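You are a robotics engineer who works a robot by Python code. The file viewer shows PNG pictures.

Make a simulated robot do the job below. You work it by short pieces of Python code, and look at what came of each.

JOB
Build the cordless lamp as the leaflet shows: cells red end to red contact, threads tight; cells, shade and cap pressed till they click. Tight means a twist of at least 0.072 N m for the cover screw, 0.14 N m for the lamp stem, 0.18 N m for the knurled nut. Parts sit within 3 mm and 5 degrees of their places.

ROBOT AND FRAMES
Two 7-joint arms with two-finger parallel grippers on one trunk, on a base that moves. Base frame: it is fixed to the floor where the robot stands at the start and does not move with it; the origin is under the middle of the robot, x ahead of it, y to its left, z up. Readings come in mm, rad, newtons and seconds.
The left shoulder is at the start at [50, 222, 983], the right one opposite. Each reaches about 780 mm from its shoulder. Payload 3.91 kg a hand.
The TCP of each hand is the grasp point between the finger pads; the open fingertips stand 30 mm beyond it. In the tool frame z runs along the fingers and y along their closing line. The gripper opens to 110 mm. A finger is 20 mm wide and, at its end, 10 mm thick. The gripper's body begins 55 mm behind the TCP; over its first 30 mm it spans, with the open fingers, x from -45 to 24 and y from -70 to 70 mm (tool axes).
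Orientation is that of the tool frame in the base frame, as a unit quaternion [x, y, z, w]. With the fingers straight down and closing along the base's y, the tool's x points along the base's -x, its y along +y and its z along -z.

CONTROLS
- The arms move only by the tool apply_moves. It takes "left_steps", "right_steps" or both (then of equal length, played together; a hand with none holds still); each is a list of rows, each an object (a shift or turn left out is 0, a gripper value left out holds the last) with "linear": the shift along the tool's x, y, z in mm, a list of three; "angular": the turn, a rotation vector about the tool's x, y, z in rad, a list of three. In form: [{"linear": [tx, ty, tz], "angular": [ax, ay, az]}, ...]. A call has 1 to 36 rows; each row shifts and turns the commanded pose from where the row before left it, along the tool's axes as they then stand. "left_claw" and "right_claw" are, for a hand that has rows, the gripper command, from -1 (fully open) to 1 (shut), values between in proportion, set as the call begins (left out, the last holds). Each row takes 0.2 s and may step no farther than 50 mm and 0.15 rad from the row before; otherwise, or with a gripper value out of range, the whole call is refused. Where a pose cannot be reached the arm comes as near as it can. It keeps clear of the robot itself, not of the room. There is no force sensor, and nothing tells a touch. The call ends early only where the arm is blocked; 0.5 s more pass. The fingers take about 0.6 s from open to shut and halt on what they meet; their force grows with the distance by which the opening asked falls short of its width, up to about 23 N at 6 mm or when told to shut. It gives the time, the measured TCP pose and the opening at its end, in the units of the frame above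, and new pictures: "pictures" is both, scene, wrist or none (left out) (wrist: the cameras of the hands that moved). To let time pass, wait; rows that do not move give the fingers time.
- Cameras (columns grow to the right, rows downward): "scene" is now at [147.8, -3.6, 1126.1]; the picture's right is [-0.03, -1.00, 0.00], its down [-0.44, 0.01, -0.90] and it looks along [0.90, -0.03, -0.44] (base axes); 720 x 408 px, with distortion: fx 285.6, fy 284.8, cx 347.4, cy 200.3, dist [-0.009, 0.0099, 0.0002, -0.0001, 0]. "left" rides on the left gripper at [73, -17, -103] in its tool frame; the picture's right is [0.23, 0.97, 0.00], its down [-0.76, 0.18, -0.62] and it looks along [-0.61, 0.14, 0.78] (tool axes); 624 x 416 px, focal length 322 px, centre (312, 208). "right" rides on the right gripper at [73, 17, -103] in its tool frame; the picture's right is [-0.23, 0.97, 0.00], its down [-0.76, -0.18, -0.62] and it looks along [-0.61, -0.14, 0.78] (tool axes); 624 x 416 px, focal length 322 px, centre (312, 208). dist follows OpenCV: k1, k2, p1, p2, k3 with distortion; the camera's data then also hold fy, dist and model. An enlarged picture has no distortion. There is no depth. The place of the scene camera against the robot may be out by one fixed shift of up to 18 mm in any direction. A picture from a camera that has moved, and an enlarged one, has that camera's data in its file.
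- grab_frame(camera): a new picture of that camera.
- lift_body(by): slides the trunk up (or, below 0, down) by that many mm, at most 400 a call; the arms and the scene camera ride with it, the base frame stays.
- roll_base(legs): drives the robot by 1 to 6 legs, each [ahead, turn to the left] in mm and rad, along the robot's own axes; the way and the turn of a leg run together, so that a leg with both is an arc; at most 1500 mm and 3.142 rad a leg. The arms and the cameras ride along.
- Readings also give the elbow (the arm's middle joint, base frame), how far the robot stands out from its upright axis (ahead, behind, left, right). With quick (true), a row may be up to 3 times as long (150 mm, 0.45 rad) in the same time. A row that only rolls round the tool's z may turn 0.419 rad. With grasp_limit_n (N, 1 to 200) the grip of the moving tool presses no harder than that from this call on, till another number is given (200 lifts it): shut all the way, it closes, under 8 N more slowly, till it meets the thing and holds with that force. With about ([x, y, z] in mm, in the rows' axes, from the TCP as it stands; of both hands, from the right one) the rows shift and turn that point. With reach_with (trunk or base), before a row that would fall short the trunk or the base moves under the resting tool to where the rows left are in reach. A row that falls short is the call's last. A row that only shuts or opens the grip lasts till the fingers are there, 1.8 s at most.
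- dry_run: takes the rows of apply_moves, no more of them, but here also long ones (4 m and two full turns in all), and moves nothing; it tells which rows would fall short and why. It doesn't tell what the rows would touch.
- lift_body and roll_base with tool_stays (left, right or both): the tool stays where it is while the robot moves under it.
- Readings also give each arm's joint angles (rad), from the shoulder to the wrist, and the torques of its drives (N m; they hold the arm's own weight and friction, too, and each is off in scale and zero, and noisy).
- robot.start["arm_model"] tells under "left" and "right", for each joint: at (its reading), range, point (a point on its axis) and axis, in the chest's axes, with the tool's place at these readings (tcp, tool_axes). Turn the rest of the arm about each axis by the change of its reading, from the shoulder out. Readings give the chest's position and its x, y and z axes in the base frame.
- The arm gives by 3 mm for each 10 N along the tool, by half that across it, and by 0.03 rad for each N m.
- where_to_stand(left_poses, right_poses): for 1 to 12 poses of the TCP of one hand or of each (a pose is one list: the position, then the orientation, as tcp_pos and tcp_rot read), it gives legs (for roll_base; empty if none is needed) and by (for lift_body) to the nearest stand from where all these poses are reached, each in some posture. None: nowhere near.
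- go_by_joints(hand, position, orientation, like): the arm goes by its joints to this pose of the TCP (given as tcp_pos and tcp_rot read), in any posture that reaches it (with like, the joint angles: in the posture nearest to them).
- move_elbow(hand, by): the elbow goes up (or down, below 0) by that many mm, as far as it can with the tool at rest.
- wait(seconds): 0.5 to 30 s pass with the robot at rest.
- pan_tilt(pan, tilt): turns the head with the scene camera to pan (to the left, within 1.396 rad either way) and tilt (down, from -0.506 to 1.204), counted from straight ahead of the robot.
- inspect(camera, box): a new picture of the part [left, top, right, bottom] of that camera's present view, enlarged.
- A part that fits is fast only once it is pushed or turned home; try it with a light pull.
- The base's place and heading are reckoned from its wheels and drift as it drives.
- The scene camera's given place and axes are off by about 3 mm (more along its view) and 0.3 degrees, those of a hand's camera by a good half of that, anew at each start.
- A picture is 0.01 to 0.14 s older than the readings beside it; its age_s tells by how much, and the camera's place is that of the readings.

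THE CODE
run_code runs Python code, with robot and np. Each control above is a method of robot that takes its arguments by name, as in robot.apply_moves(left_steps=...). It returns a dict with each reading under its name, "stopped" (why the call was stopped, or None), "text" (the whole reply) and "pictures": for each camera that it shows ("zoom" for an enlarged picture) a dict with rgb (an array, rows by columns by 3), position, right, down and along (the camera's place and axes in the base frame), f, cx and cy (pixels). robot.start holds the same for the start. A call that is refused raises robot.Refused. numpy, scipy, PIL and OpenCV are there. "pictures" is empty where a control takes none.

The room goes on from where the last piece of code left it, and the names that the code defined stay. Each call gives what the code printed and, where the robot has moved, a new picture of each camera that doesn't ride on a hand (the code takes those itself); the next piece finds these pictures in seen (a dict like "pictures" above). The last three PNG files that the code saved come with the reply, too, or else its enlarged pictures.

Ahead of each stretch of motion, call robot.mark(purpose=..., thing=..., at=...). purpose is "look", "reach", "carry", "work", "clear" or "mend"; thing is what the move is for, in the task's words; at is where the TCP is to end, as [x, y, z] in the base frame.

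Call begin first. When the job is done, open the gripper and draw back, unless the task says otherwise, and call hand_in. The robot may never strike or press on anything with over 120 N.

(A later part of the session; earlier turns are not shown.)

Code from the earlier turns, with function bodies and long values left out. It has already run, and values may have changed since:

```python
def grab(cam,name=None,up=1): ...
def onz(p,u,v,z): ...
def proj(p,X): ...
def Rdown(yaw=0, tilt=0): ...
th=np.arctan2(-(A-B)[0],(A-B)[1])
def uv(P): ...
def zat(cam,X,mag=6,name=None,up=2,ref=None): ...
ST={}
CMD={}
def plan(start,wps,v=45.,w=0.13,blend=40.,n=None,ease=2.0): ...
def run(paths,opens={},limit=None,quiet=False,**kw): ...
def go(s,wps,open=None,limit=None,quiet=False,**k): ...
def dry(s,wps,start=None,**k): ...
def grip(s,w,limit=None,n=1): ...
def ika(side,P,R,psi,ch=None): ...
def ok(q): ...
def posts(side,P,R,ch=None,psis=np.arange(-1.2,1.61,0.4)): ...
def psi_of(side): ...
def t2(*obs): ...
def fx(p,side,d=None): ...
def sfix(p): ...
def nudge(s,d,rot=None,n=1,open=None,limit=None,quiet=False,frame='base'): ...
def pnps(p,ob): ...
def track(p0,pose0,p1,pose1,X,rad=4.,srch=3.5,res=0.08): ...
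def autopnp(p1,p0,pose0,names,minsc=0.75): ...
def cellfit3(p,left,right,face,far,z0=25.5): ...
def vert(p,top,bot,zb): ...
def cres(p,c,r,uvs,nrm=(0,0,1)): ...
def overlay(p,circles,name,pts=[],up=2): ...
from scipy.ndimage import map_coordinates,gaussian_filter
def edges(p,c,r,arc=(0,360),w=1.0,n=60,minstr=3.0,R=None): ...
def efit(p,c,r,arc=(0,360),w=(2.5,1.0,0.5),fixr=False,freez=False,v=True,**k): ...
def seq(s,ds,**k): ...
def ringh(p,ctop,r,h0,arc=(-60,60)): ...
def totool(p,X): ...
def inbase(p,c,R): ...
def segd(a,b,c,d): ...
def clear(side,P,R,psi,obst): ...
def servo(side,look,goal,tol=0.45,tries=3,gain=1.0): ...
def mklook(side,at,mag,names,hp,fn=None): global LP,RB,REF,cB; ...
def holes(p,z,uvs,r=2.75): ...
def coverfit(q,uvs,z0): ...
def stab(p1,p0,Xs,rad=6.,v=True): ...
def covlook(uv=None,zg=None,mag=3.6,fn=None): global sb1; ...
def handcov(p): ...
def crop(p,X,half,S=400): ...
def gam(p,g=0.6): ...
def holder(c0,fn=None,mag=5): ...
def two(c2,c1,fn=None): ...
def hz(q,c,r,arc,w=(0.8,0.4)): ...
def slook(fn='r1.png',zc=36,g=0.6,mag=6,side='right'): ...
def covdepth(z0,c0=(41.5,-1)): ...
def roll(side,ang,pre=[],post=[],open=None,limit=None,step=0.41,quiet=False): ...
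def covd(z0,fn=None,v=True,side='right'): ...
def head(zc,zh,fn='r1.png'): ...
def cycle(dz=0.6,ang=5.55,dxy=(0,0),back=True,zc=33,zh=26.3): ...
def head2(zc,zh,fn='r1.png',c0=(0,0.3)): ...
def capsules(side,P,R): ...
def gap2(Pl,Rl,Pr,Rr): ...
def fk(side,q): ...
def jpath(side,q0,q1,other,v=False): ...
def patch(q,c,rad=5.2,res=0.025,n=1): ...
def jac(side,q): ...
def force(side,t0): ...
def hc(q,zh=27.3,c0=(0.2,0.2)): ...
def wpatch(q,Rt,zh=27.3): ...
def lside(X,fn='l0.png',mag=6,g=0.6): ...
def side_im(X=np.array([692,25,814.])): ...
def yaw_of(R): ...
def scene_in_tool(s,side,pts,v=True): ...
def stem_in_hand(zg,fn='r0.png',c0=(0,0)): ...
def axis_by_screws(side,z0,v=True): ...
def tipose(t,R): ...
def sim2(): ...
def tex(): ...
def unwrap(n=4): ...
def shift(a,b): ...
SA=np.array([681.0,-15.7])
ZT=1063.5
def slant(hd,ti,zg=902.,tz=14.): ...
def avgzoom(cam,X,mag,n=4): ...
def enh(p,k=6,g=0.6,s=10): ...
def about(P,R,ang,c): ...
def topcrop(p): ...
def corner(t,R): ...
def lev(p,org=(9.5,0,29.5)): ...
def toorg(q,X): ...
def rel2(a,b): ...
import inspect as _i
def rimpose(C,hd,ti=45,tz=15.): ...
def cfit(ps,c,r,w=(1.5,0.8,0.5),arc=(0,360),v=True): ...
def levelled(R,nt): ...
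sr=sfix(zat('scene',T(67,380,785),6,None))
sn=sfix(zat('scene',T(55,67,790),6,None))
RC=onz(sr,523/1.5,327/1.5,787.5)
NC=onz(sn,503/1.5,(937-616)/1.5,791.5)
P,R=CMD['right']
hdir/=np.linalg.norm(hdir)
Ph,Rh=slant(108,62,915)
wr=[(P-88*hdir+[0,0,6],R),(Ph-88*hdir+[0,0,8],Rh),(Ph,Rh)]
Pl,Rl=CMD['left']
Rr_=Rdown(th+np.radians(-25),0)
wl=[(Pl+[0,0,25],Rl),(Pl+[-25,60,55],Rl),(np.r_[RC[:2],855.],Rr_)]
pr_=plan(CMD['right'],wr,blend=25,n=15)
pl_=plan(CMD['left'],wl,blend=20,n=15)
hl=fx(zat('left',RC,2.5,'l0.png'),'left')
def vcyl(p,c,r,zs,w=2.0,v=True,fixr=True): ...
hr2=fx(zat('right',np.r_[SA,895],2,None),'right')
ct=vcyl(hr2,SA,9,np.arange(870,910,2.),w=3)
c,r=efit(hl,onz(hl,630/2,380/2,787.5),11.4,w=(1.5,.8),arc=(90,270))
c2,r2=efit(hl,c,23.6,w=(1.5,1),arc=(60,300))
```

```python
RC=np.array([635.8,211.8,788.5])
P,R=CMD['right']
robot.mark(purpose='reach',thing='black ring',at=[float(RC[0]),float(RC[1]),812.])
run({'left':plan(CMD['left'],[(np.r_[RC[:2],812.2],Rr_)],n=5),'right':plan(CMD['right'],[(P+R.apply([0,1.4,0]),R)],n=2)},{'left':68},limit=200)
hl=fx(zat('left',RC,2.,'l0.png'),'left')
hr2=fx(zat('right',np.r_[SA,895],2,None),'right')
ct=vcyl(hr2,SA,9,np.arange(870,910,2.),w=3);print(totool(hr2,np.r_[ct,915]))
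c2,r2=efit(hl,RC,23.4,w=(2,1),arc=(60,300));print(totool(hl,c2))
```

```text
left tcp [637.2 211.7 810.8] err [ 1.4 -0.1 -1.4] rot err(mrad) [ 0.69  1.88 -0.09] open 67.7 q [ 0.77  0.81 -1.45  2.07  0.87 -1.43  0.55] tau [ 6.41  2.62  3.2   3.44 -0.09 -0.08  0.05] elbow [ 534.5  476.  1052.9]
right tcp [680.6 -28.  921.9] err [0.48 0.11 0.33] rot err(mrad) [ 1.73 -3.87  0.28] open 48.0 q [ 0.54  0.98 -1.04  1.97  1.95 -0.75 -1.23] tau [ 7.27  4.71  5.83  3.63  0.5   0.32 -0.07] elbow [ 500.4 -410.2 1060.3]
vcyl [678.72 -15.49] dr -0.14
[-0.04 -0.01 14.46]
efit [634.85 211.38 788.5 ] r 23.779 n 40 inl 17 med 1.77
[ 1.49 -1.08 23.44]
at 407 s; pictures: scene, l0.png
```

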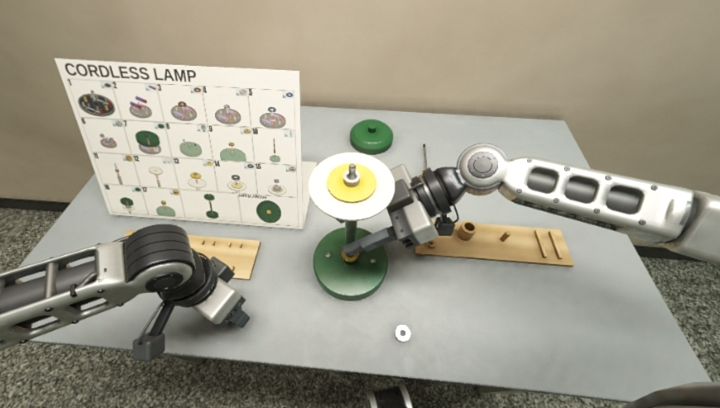

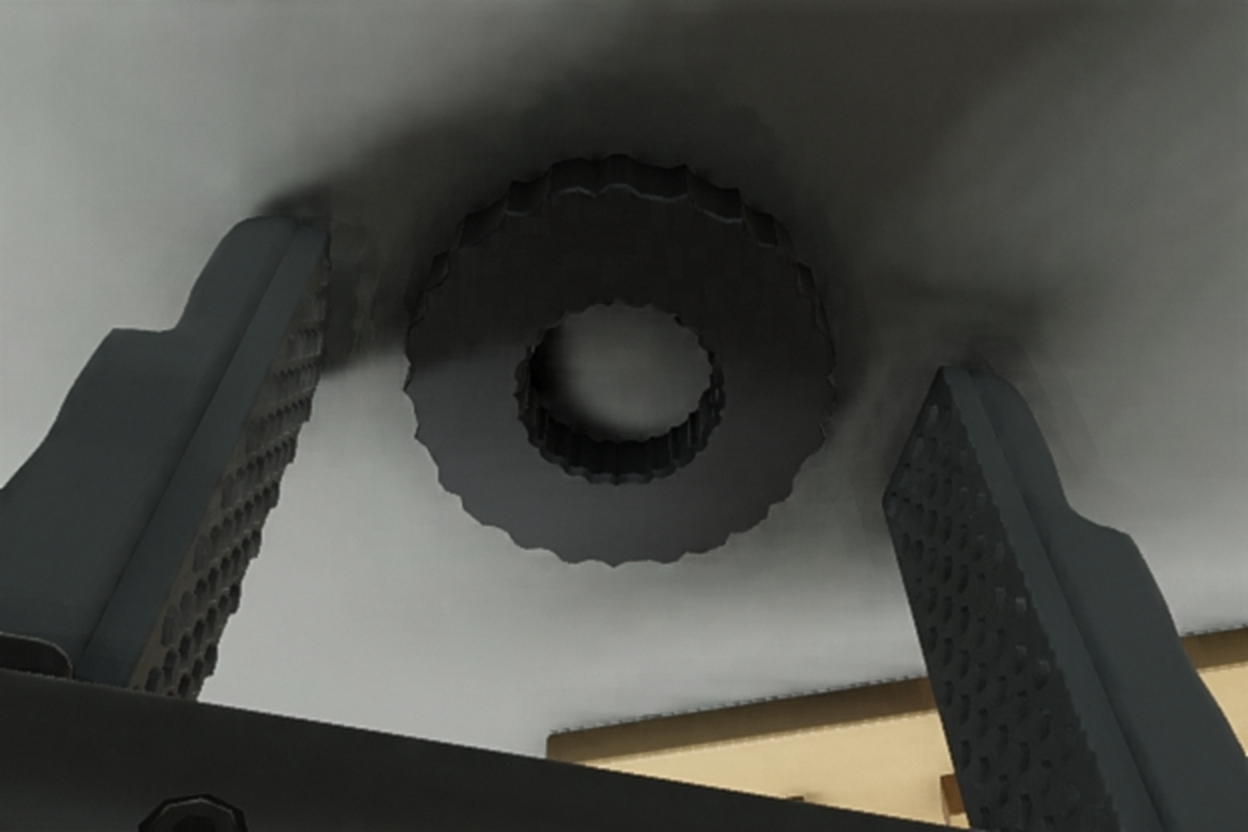

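```python
run({'left':[CMD['left']],'right':[CMD['right']]},{'left':0,'right':0},limit=200)
hl=fx(zat('left',RC,2.,'l0.png'),'left')
c2,r2=efit(hl,RC,23.4,w=(2,1),arc=(60,300));print(totool(hl,c2))
Rq=Rdown(th+np.radians(-45),0)
Pl=CMD['left'][0];Pd=np.r_[SA,ZT+10+32]
wl=[(Pl+[0,0,60],Rr_),(np.r_[SA+[-15,130],1100],Rq),(Pd+[-5,50,4],Rq),(Pd,Rq)]
dry('left',wl+[(Pd-[0,0,40],Rq)])
print(gap2(Pd-[0,0,40],Rq,*CMD['right']))
```

```text
left tcp [635.1 212.2 811.6] err [-0.7  0.4 -0.6] rot err(mrad) [ 0.69  1.88 -0.09] open 45.9 q [ 0.77  0.81 -1.44  2.07  0.87 -1.43  0.55] tau [ 6.68  2.45  3.4   3.38 -0.07 -0.11  0.09] elbow [ 531.5  477.  1055.4]
right tcp [680.6 -28.  921.8] err [0.48 0.11 0.23] rot err(mrad) [ 2.91 -2.63  1.  ] open 17.0 q [ 0.54  0.98 -1.04  1.97  1.95 -0.75 -1.23] tau [ 7.45  4.62  5.87  3.55  0.49  0.4  -0.03] elbow [ 500.4 -410.2 1060.3]
efit [634.57 211.57 788.5 ] r 23.366 n 39 inl 17 med 1.86
[ 0.61  0.11 22.14]
13 every row is in reach
(49, 'fing', 'box')
at 408 s; pictures: scene, l0.png
```

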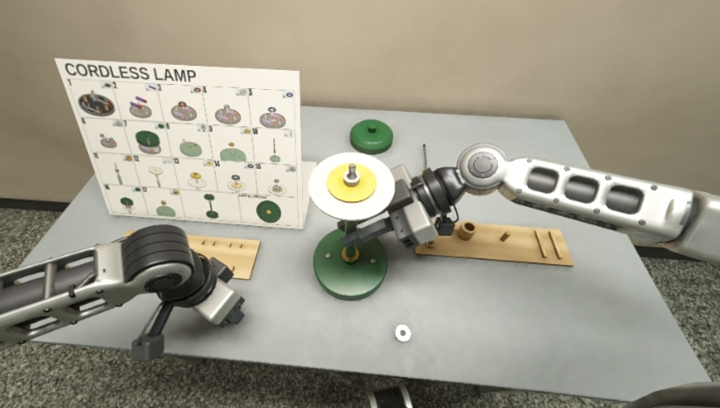

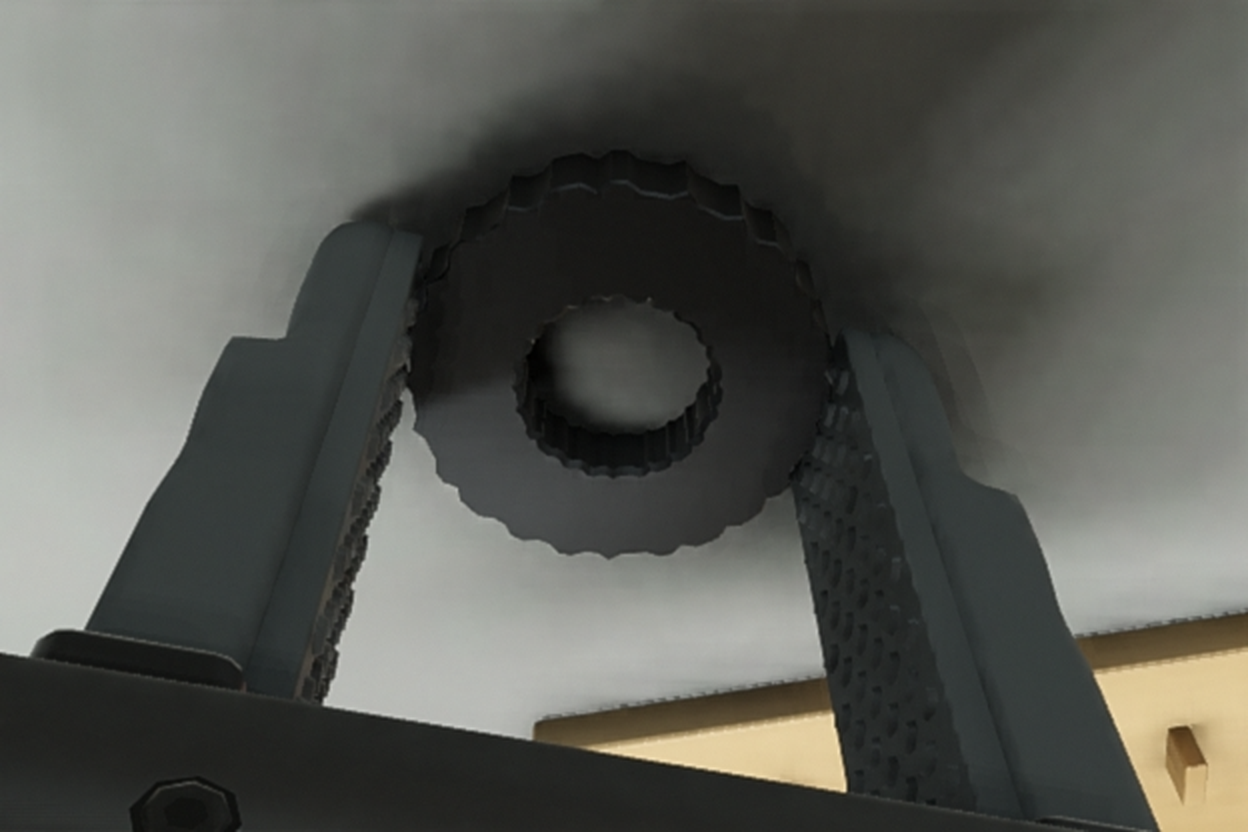

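```python
robot.mark(purpose='carry',thing='black ring',at=[float(SA[0]),float(SA[1]),1066.5])
go('left',wl,v=40,ease=2.5)
X=np.r_[SA,1060.]
s=sfix(zat('scene',X,4,'s0.png'))
hl=fx(zat('left',X,2.,'l0.png'),'left')
```

```text
left tcp [ 682.5  -13.8 1105.5] err [1.5 1.9 0. ] rot err(mrad) [-0.72  2.74 -1.26] open 45.9 q [ 1.69  0.04 -1.4   1.67  1.71 -1.73  0.57] tau [ 9.81  1.57  5.55  0.48 -0.08  0.01  0.01] elbow [ 679.2  269.7 1246. ]
at 411 s; pictures: scene, s0.png, l0.png
```

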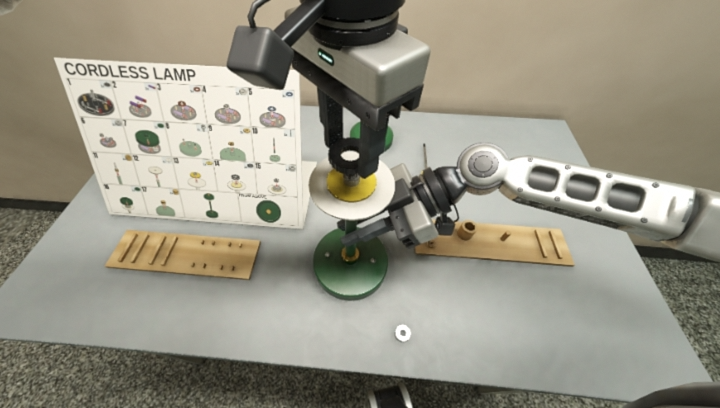

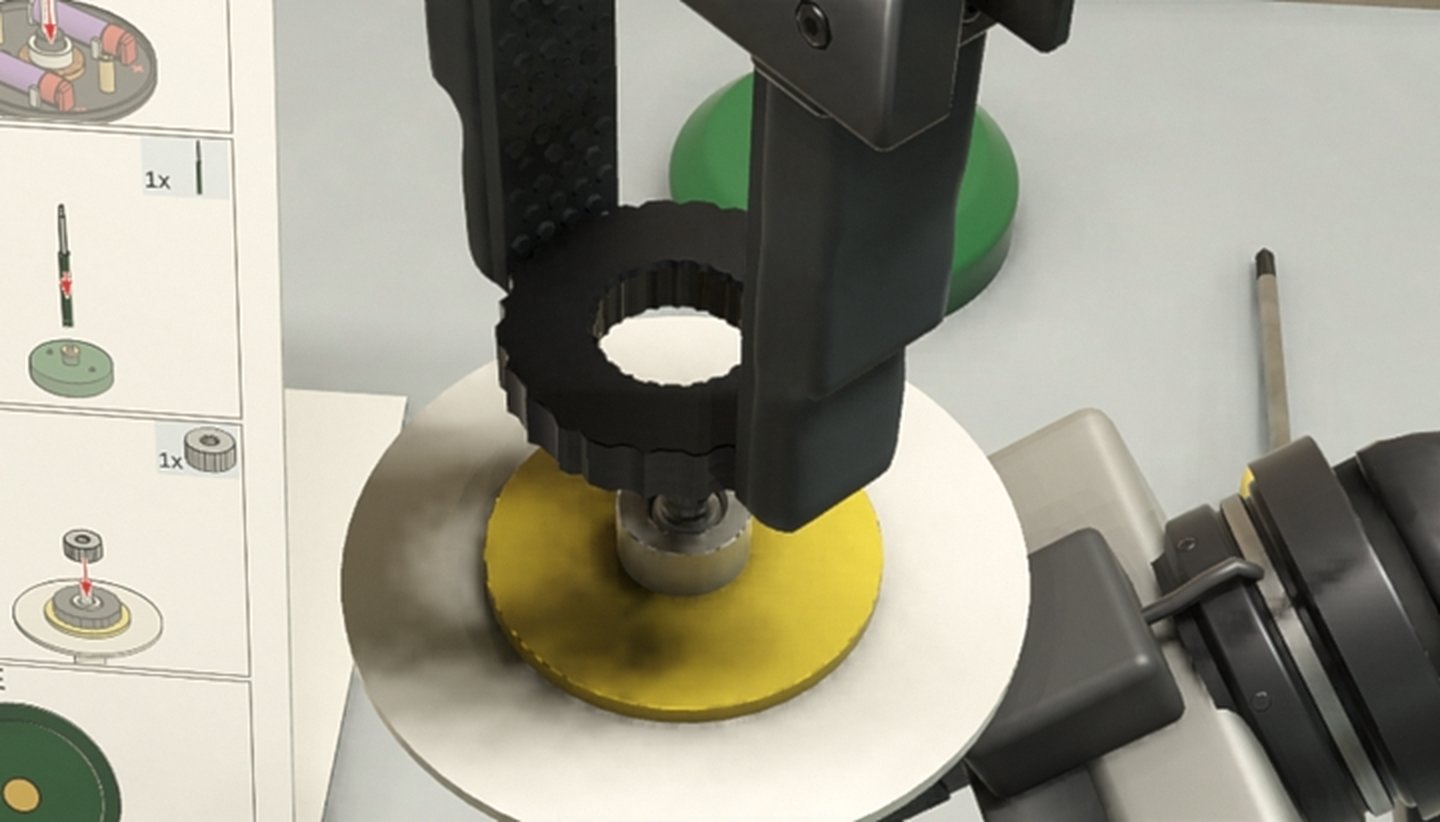

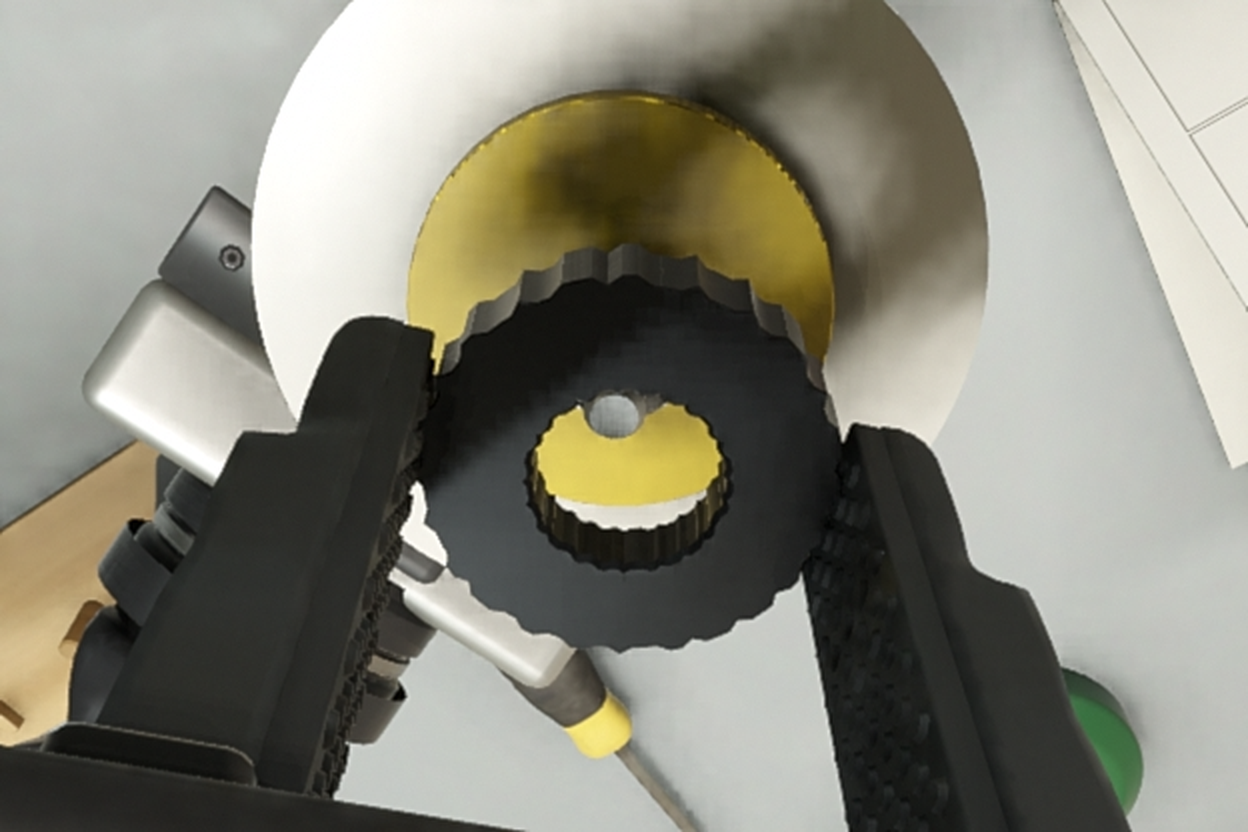

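```python
t0l=np.array(ST['left_joint torques'])
P,R=CMD['left']
go('left',[(P+[-0.9,-0.5,-26],R)],n=4)
X=np.r_[SA,1045.]
s=sfix(zat('scene',X,6,'s0.png'))
hl=fx(zat('left',X,3.,'l0.png'),'left')
```

```text
left tcp [ 680.5  -15.3 1078.7] err [ 0.4  0.9 -0.8] rot err(mrad) [-1.44  5.47 -1.26] open 45.9 q [ 1.64  0.04 -1.44  1.69  1.66 -1.69  0.58] tau [ 9.96  1.47  5.33  0.58 -0.07 -0.04  0.08] elbow [ 678.3  275.2 1231.9]
at 412 s; pictures: scene, s0.png, l0.png
```

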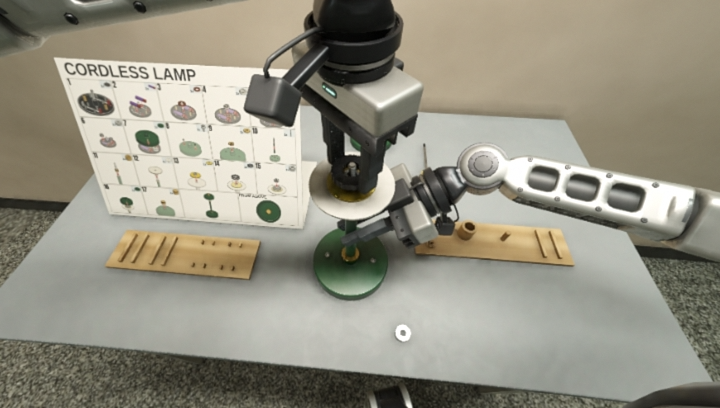

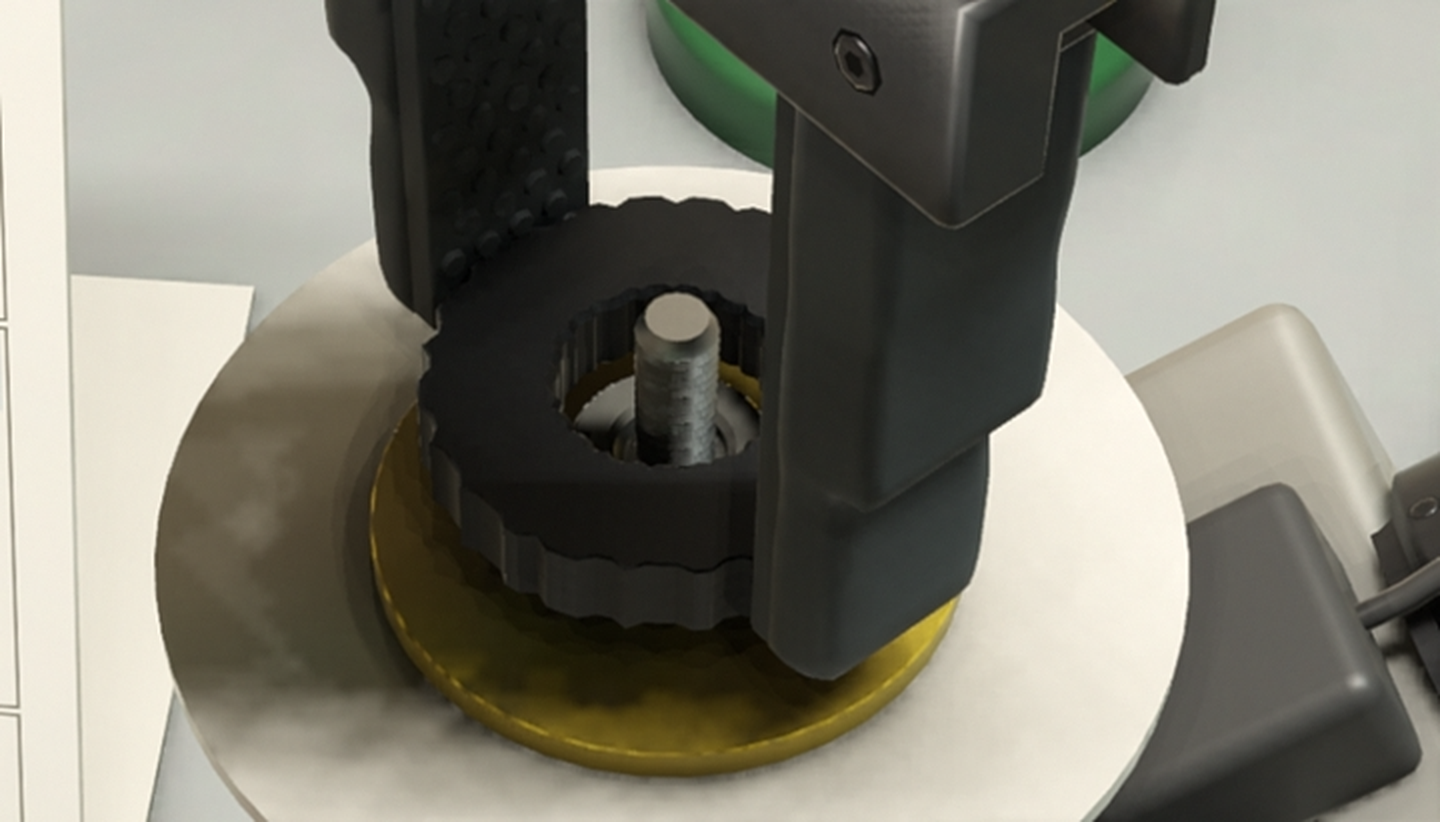

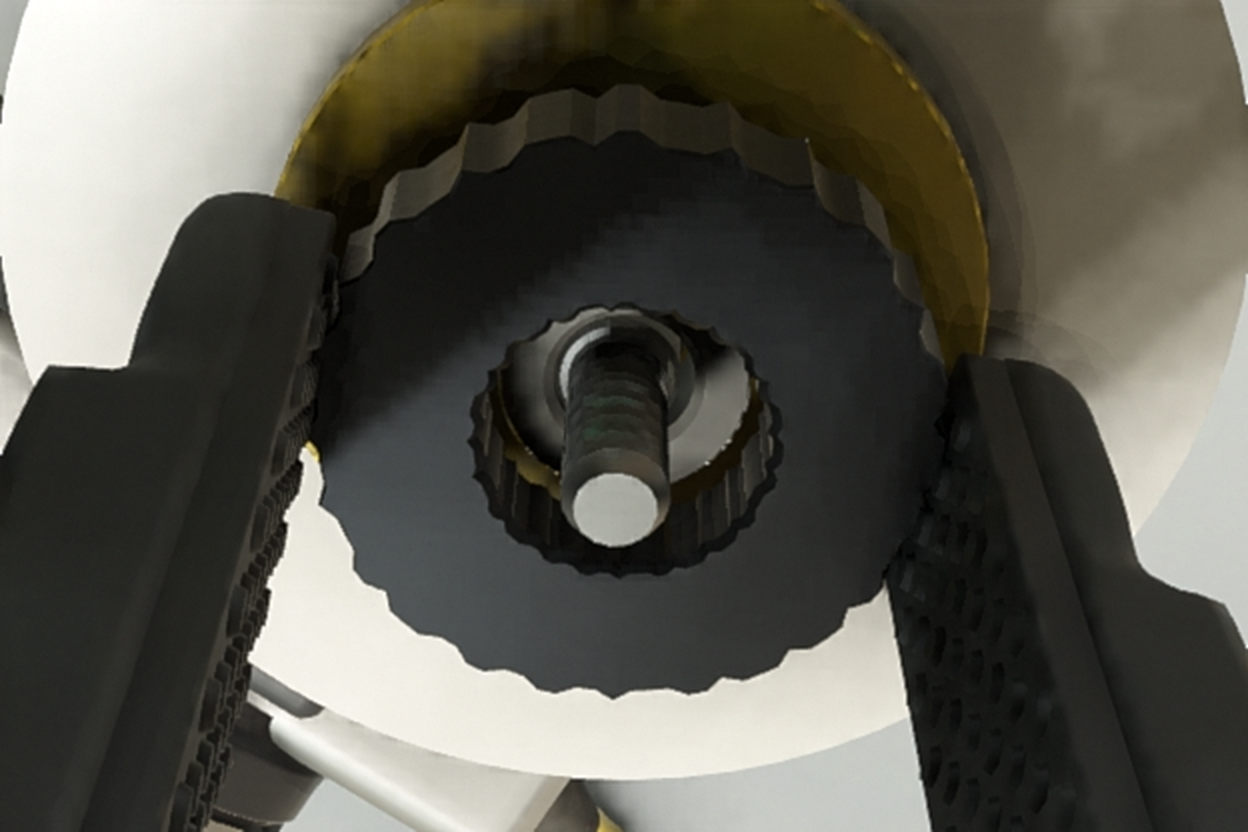

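```python
seq('left',[[0,0,-2],[0,0,-6],[0,0,-10],[0,0,-12.7]])
print(force('left',t0l))
X=np.r_[SA,1042.]
s=sfix(zat('scene',X,6,'s0.png'))
hl=fx(zat('left',X,3.,'l0.png'),'left')
```

```text
left tcp [ 680.6  -15.5 1067.6] err [0.5 0.7 0.8] rot err(mrad) [-1.44  5.47 -1.26] open 45.9 q [ 1.62  0.04 -1.46  1.7   1.64 -1.67  0.58] tau [ 9.85  1.4   5.16  0.79 -0.07 -0.07  0.08] elbow [ 678.8  271.9 1225. ]
[-0.21  0.39 -0.68]
at 413 s; pictures: scene, s0.png, l0.png
```

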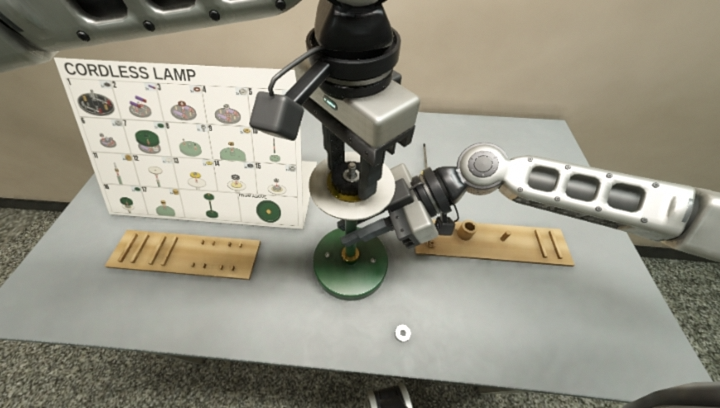

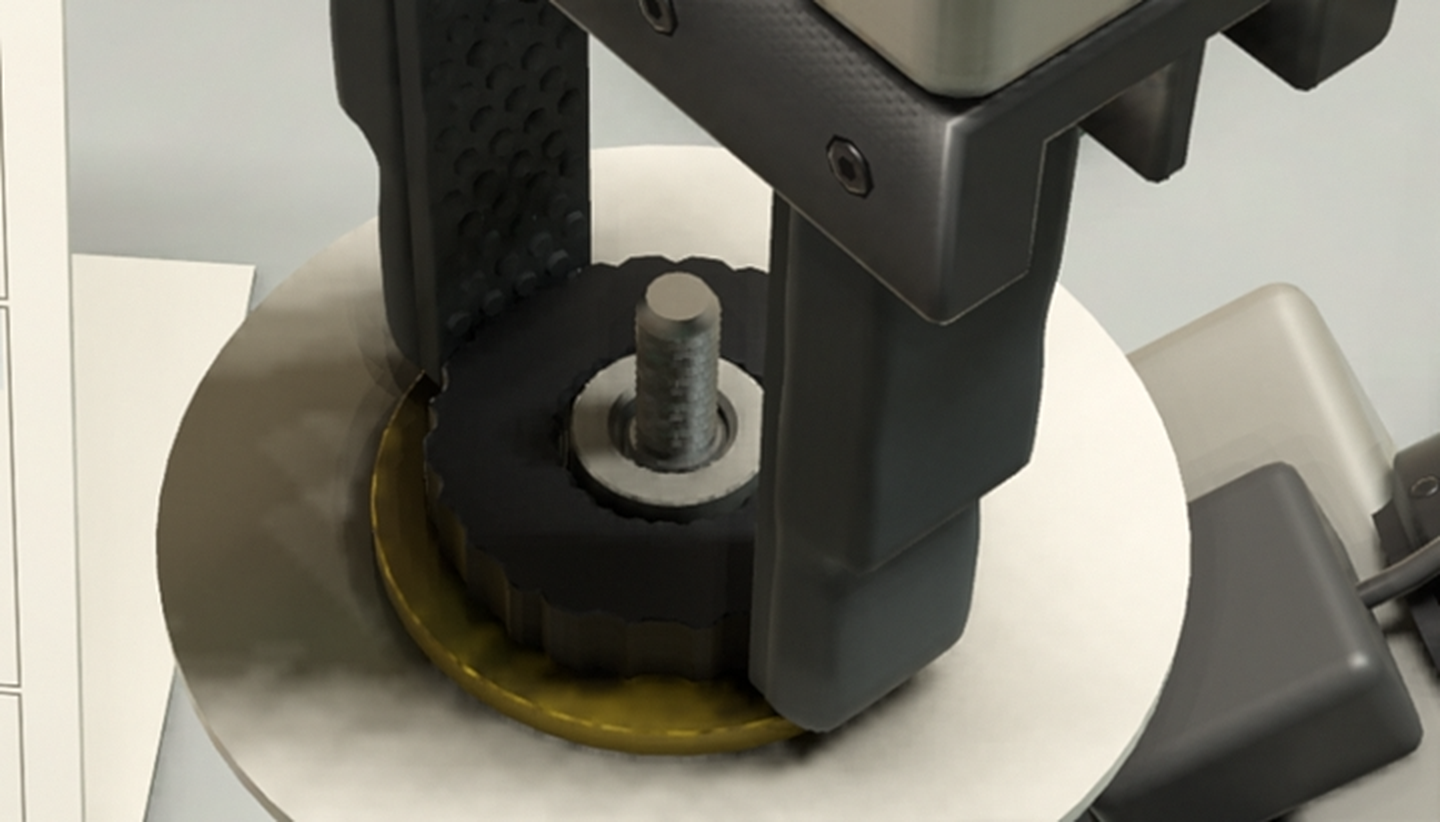

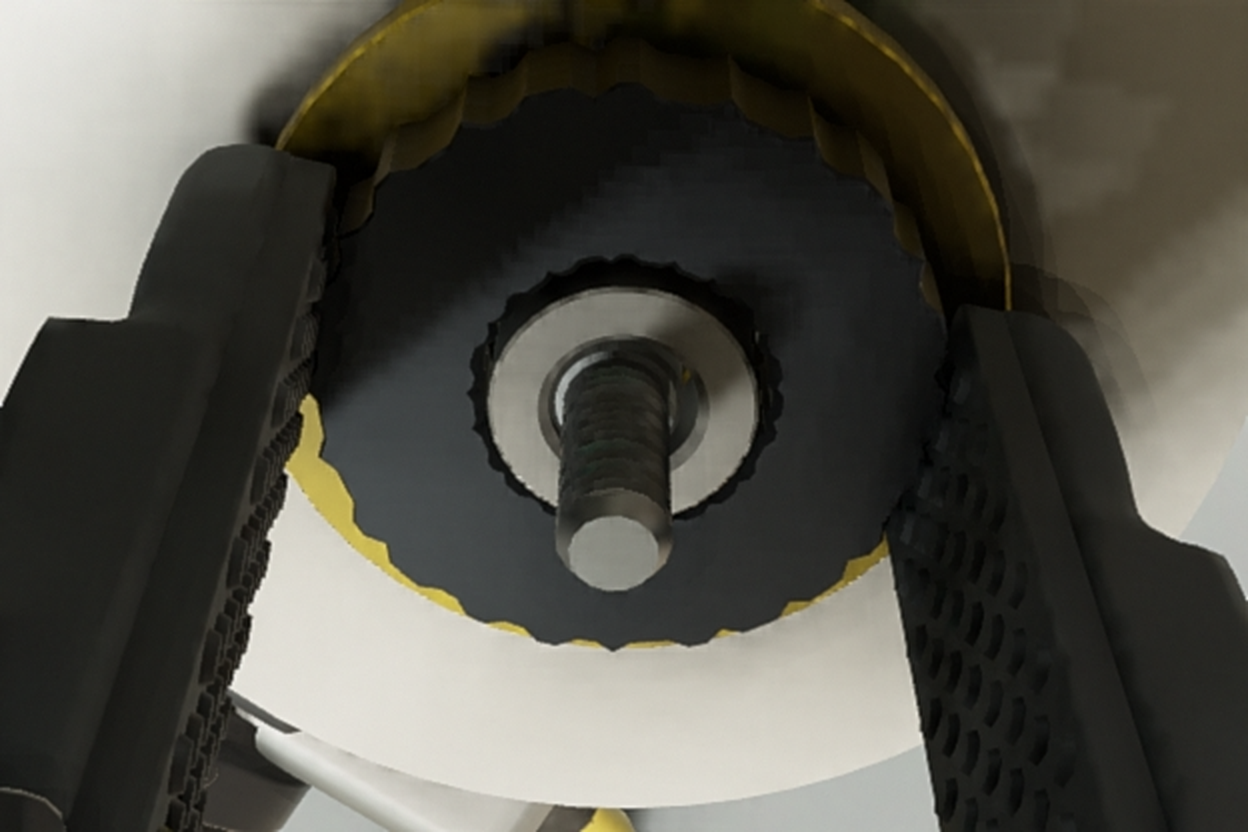

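```python
nudge('left',[0,0,-0.8])
robot.mark(purpose='clear',thing='black ring',at=[float(x) for x in CMD['left'][0]])
grip('left',60)
hl=fx(zat('left',X,3.,'l0.png'),'left')
def discd(a,b,c=None,r=52.,z=1029.):
    c=SA if c is None else c
    t=np.linspace(0,1,101)[:,None];Q=a+(b-a)*t;d=np.maximum(np.linalg.norm(Q[:,:2]-c,axis=1)-r,0);return np.sqrt(d**2+(Q[:,2]-z)**2).min()
for z in (812,860,900):
  for psi in (-0.8,-0.6,-0.4,-0.2,0,0.2,0.4):
    P=np.r_[NC[:2],z];R=Rdown(th+np.radians(-20),0);qs,e=ika('left',P,R,psi);W=P+[0,0,190]
    q=[q for q in qs if abs(q[1])<1.57 and q[5]<0][0]
    print(z,psi,np.round(np.r_[uv(e),e[2]]),'axis-to-disc',round(discd(e,W)),q,ok(q)>0)
```

```text
left tcp [ 680.7  -15.  1066.5] err [0.6 1.2 0.5] rot err(mrad) [-2.44  3.75 -1.26] open 45.9 q [ 1.62  0.04 -1.46  1.7   1.64 -1.67  0.58] tau [ 9.38  0.94  4.4   0.64  0.09 -0.11  0.05] elbow [ 678.8  271.9 1225. ]
left tcp [ 680.5  -14.9 1065.7] err [ 0.4  1.3 -0.3] rot err(mrad) [ 0.    0.   -2.98] open 59.8 q [ 1.62  0.04 -1.46  1.71  1.64 -1.67  0.58] tau [ 9.76  1.27  5.23  0.44 -0.03 -0.1   0.05] elbow [ 678.8  271.9 1225. ]
812 -0.8 [  0. 352. 980.] axis-to-disc 86 [ 0.66 -0.16 -1.59  1.59  0.67 -1.7   1.05] True
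812 -0.6 [  29.  357. 1006.] axis-to-disc 76 [ 0.8  -0.17 -1.71  1.59  0.81 -1.6   1.16] True
812 -0.4 [  53.  357. 1036.] axis-to-disc 66 [ 0.94 -0.2  -1.82  1.59  0.95 -1.49  1.25] True
812 -0.2 [  73.  351. 1069.] axis-to-disc 57 [ 1.08 -0.24 -1.94  1.59  1.08 -1.37  1.33] True
812 0 [  88.  340. 1103.] axis-to-disc 53 [ 1.21 -0.3  -2.04  1.59  1.2  -1.24  1.39] True
812 0.2 [  97.  323. 1137.] axis-to-disc 53 [ 1.34 -0.37 -2.14  1.59  1.32 -1.1   1.44] True
812 0.4 [ 100.  302. 1170.] axis-to-disc 58 [ 1.46 -0.45 -2.24  1.59  1.44 -0.96  1.47] False
860 -0.8 [ 13. 349. 991.] axis-to-disc 77 [ 0.71 -0.19 -1.53  1.69  0.73 -1.83  1.1 ] True
860 -0.6 [  41.  357. 1020.] axis-to-disc 69 [ 0.86 -0.19 -1.64  1.69  0.88 -1.72  1.21] True
860 -0.4 [  65.  359. 1053.] axis-to-disc 64 [ 1.01 -0.21 -1.74  1.69  1.02 -1.6   1.3 ] True
860 -0.2 [  84.  355. 1089.] axis-to-disc 64 [ 1.15 -0.24 -1.85  1.69  1.15 -1.46  1.37] True
860 0 [  97.  346. 1127.] axis-to-disc 68 [ 1.3  -0.29 -1.94  1.69  1.27 -1.32  1.42] True
860 0.2 [ 104.  332. 1165.] axis-to-disc 75 [ 1.44 -0.35 -2.04  1.69  1.38 -1.17  1.46] True
860 0.4 [ 104.  312. 1201.] axis-to-disc 82 [ 1.58 -0.42 -2.12  1.69  1.5  -1.02  1.48] False
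900 -0.8 [  24.  343. 1002.] axis-to-disc 81 [ 0.75 -0.22 -1.47  1.76  0.79 -1.93  1.14] True
900 -0.6 [  51.  353. 1033.] axis-to-disc 77 [ 0.91 -0.21 -1.57  1.76  0.95 -1.81  1.25] True
900 -0.4 [  74.  358. 1069.] axis-to-disc 78 [ 1.06 -0.22 -1.67  1.76  1.09 -1.68  1.33] True
900 -0.2 [  91.  357. 1107.] axis-to-disc 84 [ 1.22 -0.24 -1.76  1.76  1.21 -1.53  1.39] True
900 0 [ 102.  350. 1148.] axis-to-disc 93 [ 1.37 -0.28 -1.86  1.76  1.33 -1.39  1.44] True
900 0.2 [ 107.  338. 1188.] axis-to-disc 101 [ 1.52 -0.32 -1.94  1.76  1.45 -1.23  1.47] True
900 0.4 [ 105.  321. 1227.] axis-to-disc 108 [ 1.67 -0.39 -2.02  1.76  1.57 -1.08  1.48] True
at 414 s; pictures: scene, l0.png
```

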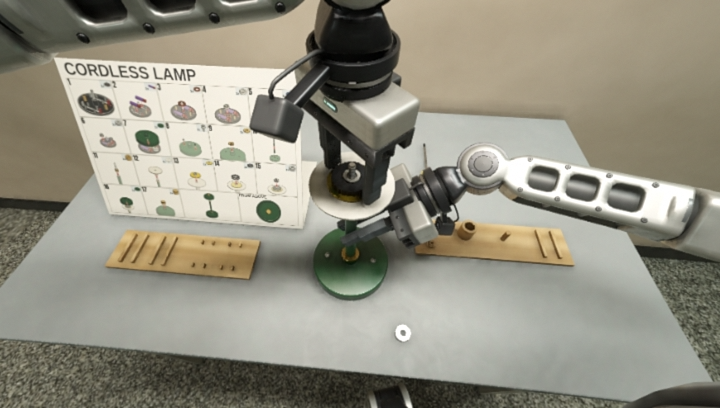

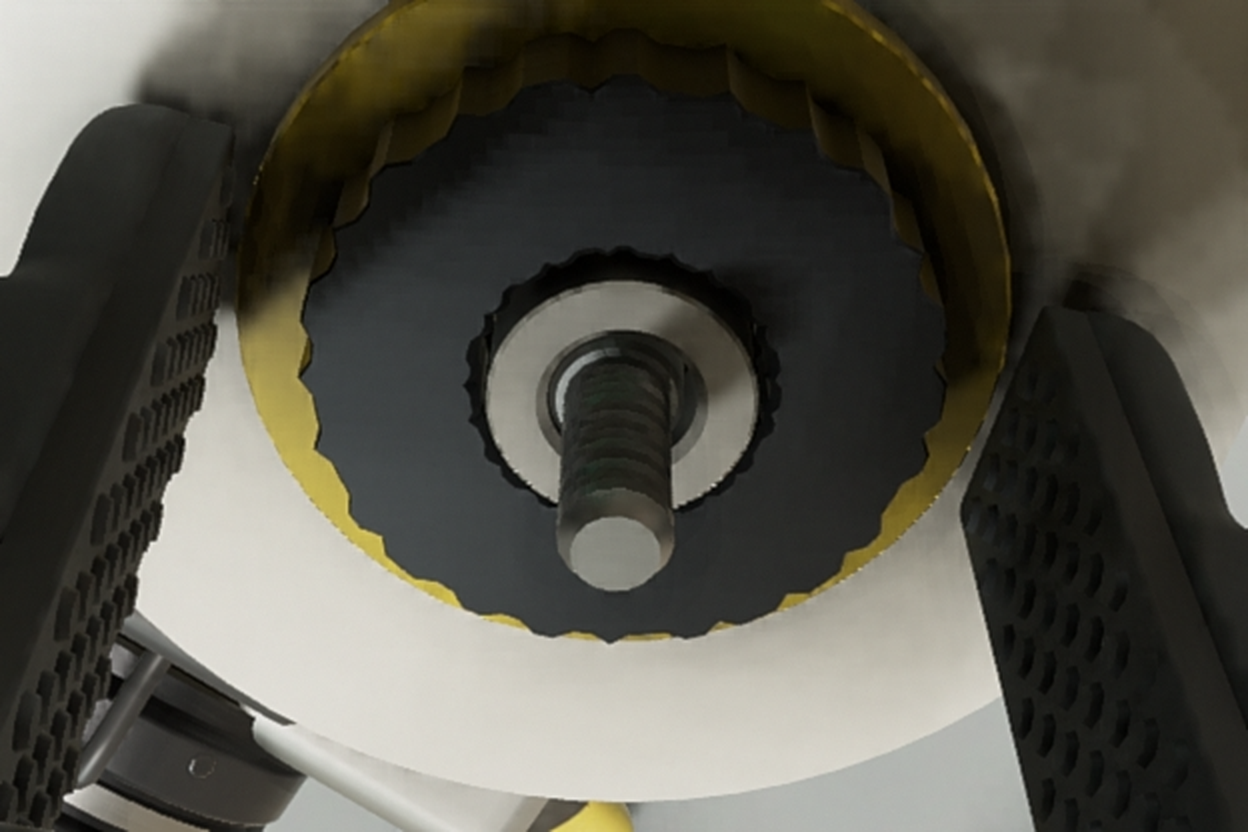

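```python
for yaw in (90,150):
    print(yaw);posts('right',np.r_[NC[:2],812],Rdown(th+np.radians(yaw),0),psis=[-0.8,-.4,0,.4,.8])
print('lamp');posts('right',np.r_[SA,1105],Rdown(th+np.radians(150),0),psis=[-.4,0,.4,.8])
print('left hold');posts('left',*slant(-45,62,915),psis=[-.8,-.4,0])
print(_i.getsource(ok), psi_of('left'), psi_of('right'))
qs,e=ika('right',np.r_[NC[:2],812],Rdown(th+np.radians(90),0),0.);print(qs)
```

```text
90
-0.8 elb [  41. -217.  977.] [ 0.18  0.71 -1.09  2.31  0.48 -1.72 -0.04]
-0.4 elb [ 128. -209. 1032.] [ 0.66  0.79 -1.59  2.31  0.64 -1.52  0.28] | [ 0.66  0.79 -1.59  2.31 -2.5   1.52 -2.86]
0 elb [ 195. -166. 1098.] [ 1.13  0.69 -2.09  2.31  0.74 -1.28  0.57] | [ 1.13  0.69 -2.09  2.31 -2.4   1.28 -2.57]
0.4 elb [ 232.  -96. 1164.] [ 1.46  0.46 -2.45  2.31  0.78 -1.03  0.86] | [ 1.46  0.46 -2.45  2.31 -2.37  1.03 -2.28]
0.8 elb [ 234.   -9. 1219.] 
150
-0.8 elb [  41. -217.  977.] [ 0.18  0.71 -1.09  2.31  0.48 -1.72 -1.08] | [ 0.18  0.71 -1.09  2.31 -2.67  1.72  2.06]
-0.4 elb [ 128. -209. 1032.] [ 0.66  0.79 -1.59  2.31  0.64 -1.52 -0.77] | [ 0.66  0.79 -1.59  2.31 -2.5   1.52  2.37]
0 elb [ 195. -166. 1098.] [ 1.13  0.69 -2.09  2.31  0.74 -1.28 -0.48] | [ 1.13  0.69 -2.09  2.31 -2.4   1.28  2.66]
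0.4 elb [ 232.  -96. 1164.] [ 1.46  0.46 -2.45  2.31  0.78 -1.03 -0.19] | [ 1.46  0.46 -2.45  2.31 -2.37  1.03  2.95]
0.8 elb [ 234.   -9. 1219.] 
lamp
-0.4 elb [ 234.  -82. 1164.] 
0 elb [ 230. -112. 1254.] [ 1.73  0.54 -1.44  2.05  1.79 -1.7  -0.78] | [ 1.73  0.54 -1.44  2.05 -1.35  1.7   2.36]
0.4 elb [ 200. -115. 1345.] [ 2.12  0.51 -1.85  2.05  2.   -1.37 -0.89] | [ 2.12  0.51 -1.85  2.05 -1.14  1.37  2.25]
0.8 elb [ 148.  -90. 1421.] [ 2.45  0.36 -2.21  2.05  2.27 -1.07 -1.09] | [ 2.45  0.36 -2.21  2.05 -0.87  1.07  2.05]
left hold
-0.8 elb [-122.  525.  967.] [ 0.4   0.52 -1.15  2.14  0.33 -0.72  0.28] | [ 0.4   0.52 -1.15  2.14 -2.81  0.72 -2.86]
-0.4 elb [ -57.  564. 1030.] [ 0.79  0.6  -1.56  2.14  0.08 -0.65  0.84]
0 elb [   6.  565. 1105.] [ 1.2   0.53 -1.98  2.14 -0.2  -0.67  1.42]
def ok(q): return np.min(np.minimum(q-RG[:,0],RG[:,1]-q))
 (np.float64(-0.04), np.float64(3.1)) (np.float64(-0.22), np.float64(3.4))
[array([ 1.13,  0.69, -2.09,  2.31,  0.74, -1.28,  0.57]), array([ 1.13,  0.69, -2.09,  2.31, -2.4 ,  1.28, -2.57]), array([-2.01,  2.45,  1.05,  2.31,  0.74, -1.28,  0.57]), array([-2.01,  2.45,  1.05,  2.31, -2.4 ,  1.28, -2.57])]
at 414 s; pictures: none, as the robot has not moved
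```

```python
P,R=CMD['right'];hdir=R.apply([0,0,1]);hdir[2]=0;hdir/=np.linalg.norm(hdir)
Rn=Rdown(th+np.radians(135),0)
wr=[(P-65*hdir,R),(np.r_[NC[:2]+[15,-25],885],Rdown(th+np.radians(130),np.radians(8))),(np.r_[NC[:2],852.],Rn)]
Pl,Rl=CMD['left'];Ph,Rh=slant(-45,62,912);hl_=Rh.apply([0,0,1]);hl_[2]=0;hl_/=np.linalg.norm(hl_)
wl=[(Pl+[0,0,40],Rl),(Pl+[0,0,30]-105*hl_,Rdown(th+np.radians(-45),np.radians(15))),(Ph-85*hl_+[0,0,15],Rh),(Ph,Rh)]
dry('right',wr+[(np.r_[NC[:2],812.],Rn)],blend=25);dry('left',wl,blend=25)
pr_=plan(CMD['right'],wr,blend=25,n=14);pl_=plan(CMD['left'],wl,blend=25,n=16)
pr_=pr_+[pr_[-1]]*2
print([gap2(*a,*b)[0] for a,b in zip(pl_,pr_)])
def dclear(side,P,R): return min((round(discd(a,b)-r),k) for k,(a,b,r) in capsules(side,P,R).items())
print([dclear('left',*p) for p in pl_]);print([dclear('right',*p) for p in pr_]);print(capsules('left',Pl,Rl))
```

```text
14 every row is in reach
14 left hand would fall short: row 8 (row 8: joint 4 at its end (1 is at the shoulder); short by 7.0 mm and 0.035 rad; another posture of the arm reaches the last pose; with reach_with the robot looks for a place from which the rows are in reach)
[62, 102, 142, 163, 176, 165, 151, 139, 128, 116, 107, 93, 70, 55, 34, 27]
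[(8, 'fing'), (32, 'fing'), (36, 'fing'), (35, 'fing'), (43, 'fing'), (34, 'fing'), (24, 'fing'), (23, 'fing'), (31, 'fing'), (44, 'fing'), (59, 'fing'), (72, 'box'), (67, 'box'), (42, 'box'), (30, 'box'), (27, 'box')]
[(29, 'box'), (46, 'box'), (64, 'box'), (61, 'box'), (58, 'box'), (57, 'box'), (54, 'body'), (49, 'body'), (47, 'body'), (47, 'body'), (49, 'body'), (55, 'wrist'), (53, 'wrist'), (53, 'wrist'), (53, 'wrist'), (53, 'wrist')]
{'wrist': (array([ 680.1,  -16.2, 1256. ]), array([ 680.1,  -16.2, 1191. ]), 45), 'body': (array([ 640.03,  -38.78, 1146.  ]), array([ 720.17,    6.38, 1146.  ]), 34), 'box': (array([ 695.81,  -44.08, 1138.  ]), array([ 695.81,  -44.08, 1176.  ]), 20), 'cam': (array([ 626.51,   44.28, 1177.  ]), array([ 660.46,   18.65, 1216.  ]), 23), 'fing': (array([ 680.1,  -16.2, 1116. ]), array([ 680.1,  -16.2, 1046. ]), 18)}
at 414 s; pictures: scene
```

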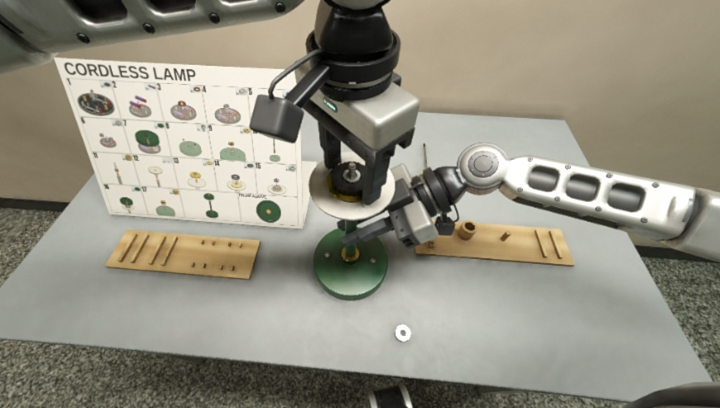

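```python
Rn=Rdown(th+np.radians(105),0)
wr=[(P-65*hdir,R),(np.r_[NC[:2]+[15,-25],885],Rdown(th+np.radians(106),np.radians(8))),(np.r_[NC[:2],852.],Rn)]
Ph,Rh=slant(-75,62,912);hl_=Rh.apply([0,0,1]);hl_[2]=0;hl_/=np.linalg.norm(hl_)
wl=[(Pl+[0,0,42],Rl),(Pl+[0,0,30]-108*hl_,Rdown(th+np.radians(-68),np.radians(15))),(Ph-85*hl_+[0,0,15],Rh),(Ph,Rh)]
dry('right',wr+[(np.r_[NC[:2],812.],Rn)],blend=25);dry('left',wl,blend=25)
pr_=plan(CMD['right'],wr,blend=25,n=14);pl_=plan(CMD['left'],wl,blend=25,n=16)
pr_=pr_+[pr_[-1]]*2
print([gap2(*a,*b)[0] for a,b in zip(pl_,pr_)])
print([dclear('left',*p) for p in pl_]);print([dclear('right',*p) for p in pr_])
def fing_clear(P,R,w):
    pts=[P+R.apply([x,y,z]) for x in(-11,11) for y in (-w/2-12,-w/2,w/2,w/2+12) for z in (30,0,-30)]
    return round(min(discd(p,p) for p in pts))
print([fing_clear(*p,60) for p in pl_])
print([np.round(np.r_[uv(p+r.apply([0,0,-190])),(p+r.apply([0,0,-190]))[2]]) for p,r in pl_[4::2]])
posts('left',Ph,Rh,psis=[-.8,-.4,0,.4])
```

```text
13 every row is in reach
15 every row is in reach
[63, 103, 140, 158, 176, 189, 181, 169, 161, 155, 148, 138, 116, 83, 63, 58]
[(9, 'fing'), (36, 'fing'), (38, 'fing'), (35, 'fing'), (38, 'fing'), (46, 'fing'), (35, 'fing'), (25, 'fing'), (26, 'fing'), (37, 'fing'), (52, 'fing'), (68, 'box'), (71, 'box'), (45, 'box'), (30, 'box'), (27, 'box')]
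[(29, 'box'), (44, 'box'), (63, 'box'), (61, 'box'), (58, 'box'), (57, 'box'), (58, 'box'), (59, 'box'), (59, 'body'), (59, 'body'), (61, 'body'), (61, 'wrist'), (55, 'wrist'), (53, 'wrist'), (53, 'wrist'), (53, 'wrist')]
[17, 44, 45, 43, 45, 51, 40, 31, 35, 49, 61, 79, 92, 84, 85, 87]
[array([ 137.,  279., 1285.]), array([ 122.,  336., 1249.]), array([ 113.,  372., 1181.]), array([ 108.,  402., 1103.]), array([ 108.,  415., 1026.]), array([ 125.,  352., 1010.])]
-0.8 elb [-99. 516. 968.] [ 0.45  0.46 -0.93  1.89  1.35 -0.9  -0.8 ] | [ 0.45  0.46 -0.93  1.89 -1.8   0.9   2.34]
-0.4 elb [ -56.  564. 1031.] [ 0.78  0.6  -1.35  1.89  1.53 -0.58 -0.74] | [ 0.78  0.6  -1.35  1.89 -1.61  0.58  2.4 ]
0 elb [  -8.  578. 1105.] [ 1.17  0.59 -1.81  1.89  1.84 -0.25 -0.83] | [ 1.17  0.59 -1.81  1.89 -1.3   0.25  2.31]
0.4 elb [  38.  557. 1179.] [ 1.5   0.46 -2.22  1.89 -2.24 -0.13 -2.81] | [ 1.5   0.46 -2.22  1.89  0.9   0.13  0.33]
at 414 s; pictures: scene
```

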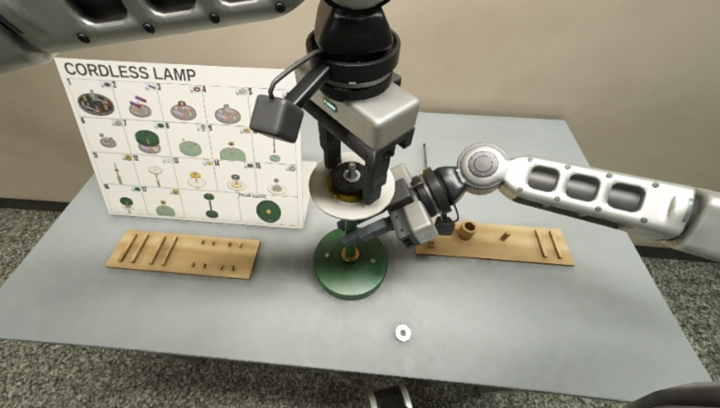

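```python
pr2=[CMD['right']]*2+pr_[:14]
print(min(gap2(*a,*b)[0] for a,b in zip(pl_,pr2)))
robot.mark(purpose='reach',thing='knurled nut (right), lamp stem to steady it (left)',at=[float(NC[0]),float(NC[1]),812.])
run({'left':pl_,'right':pr2},{'right':46})
hn=fx(zat('right',NC,3,'r0.png'),'right')
hl2=fx(zat('left',np.r_[SA,895],2,'l0.png'),'left')
ct=vcyl(hl2,SA,9,np.arange(870,905,2.),w=4);print(totool(hl2,np.r_[ct,912]))
```

```text
57
left tcp [680.6  -3.7 919.4] err [-0.53 -0.36  0.83] rot err(mrad) [5.42 5.54 0.48] open 59.8 q [ 0.79  0.59 -1.34  1.88  1.53 -0.58 -0.73] tau [8.28 1.37 4.31 4.07 0.14 0.54 0.11] elbow [ 566.   426.9 1030.3]
right tcp [545.9 -77.5 851.7] err [ 0.79  1.59 -0.3 ] rot err(mrad) [-4.27 -4.22  4.77] open 46.0 q [ 0.6   0.78 -1.43  2.41  0.7  -1.68 -0.01] tau [ 4.83  2.77  3.96  4.38 -0.08  0.07 -0.07] elbow [ 527.2 -364.9 1025.4]
vcyl [680.02 -15.81] dr -0.19
[-0.18 -0.55 14.02]
at 418 s; pictures: scene, r0.png, l0.png
```

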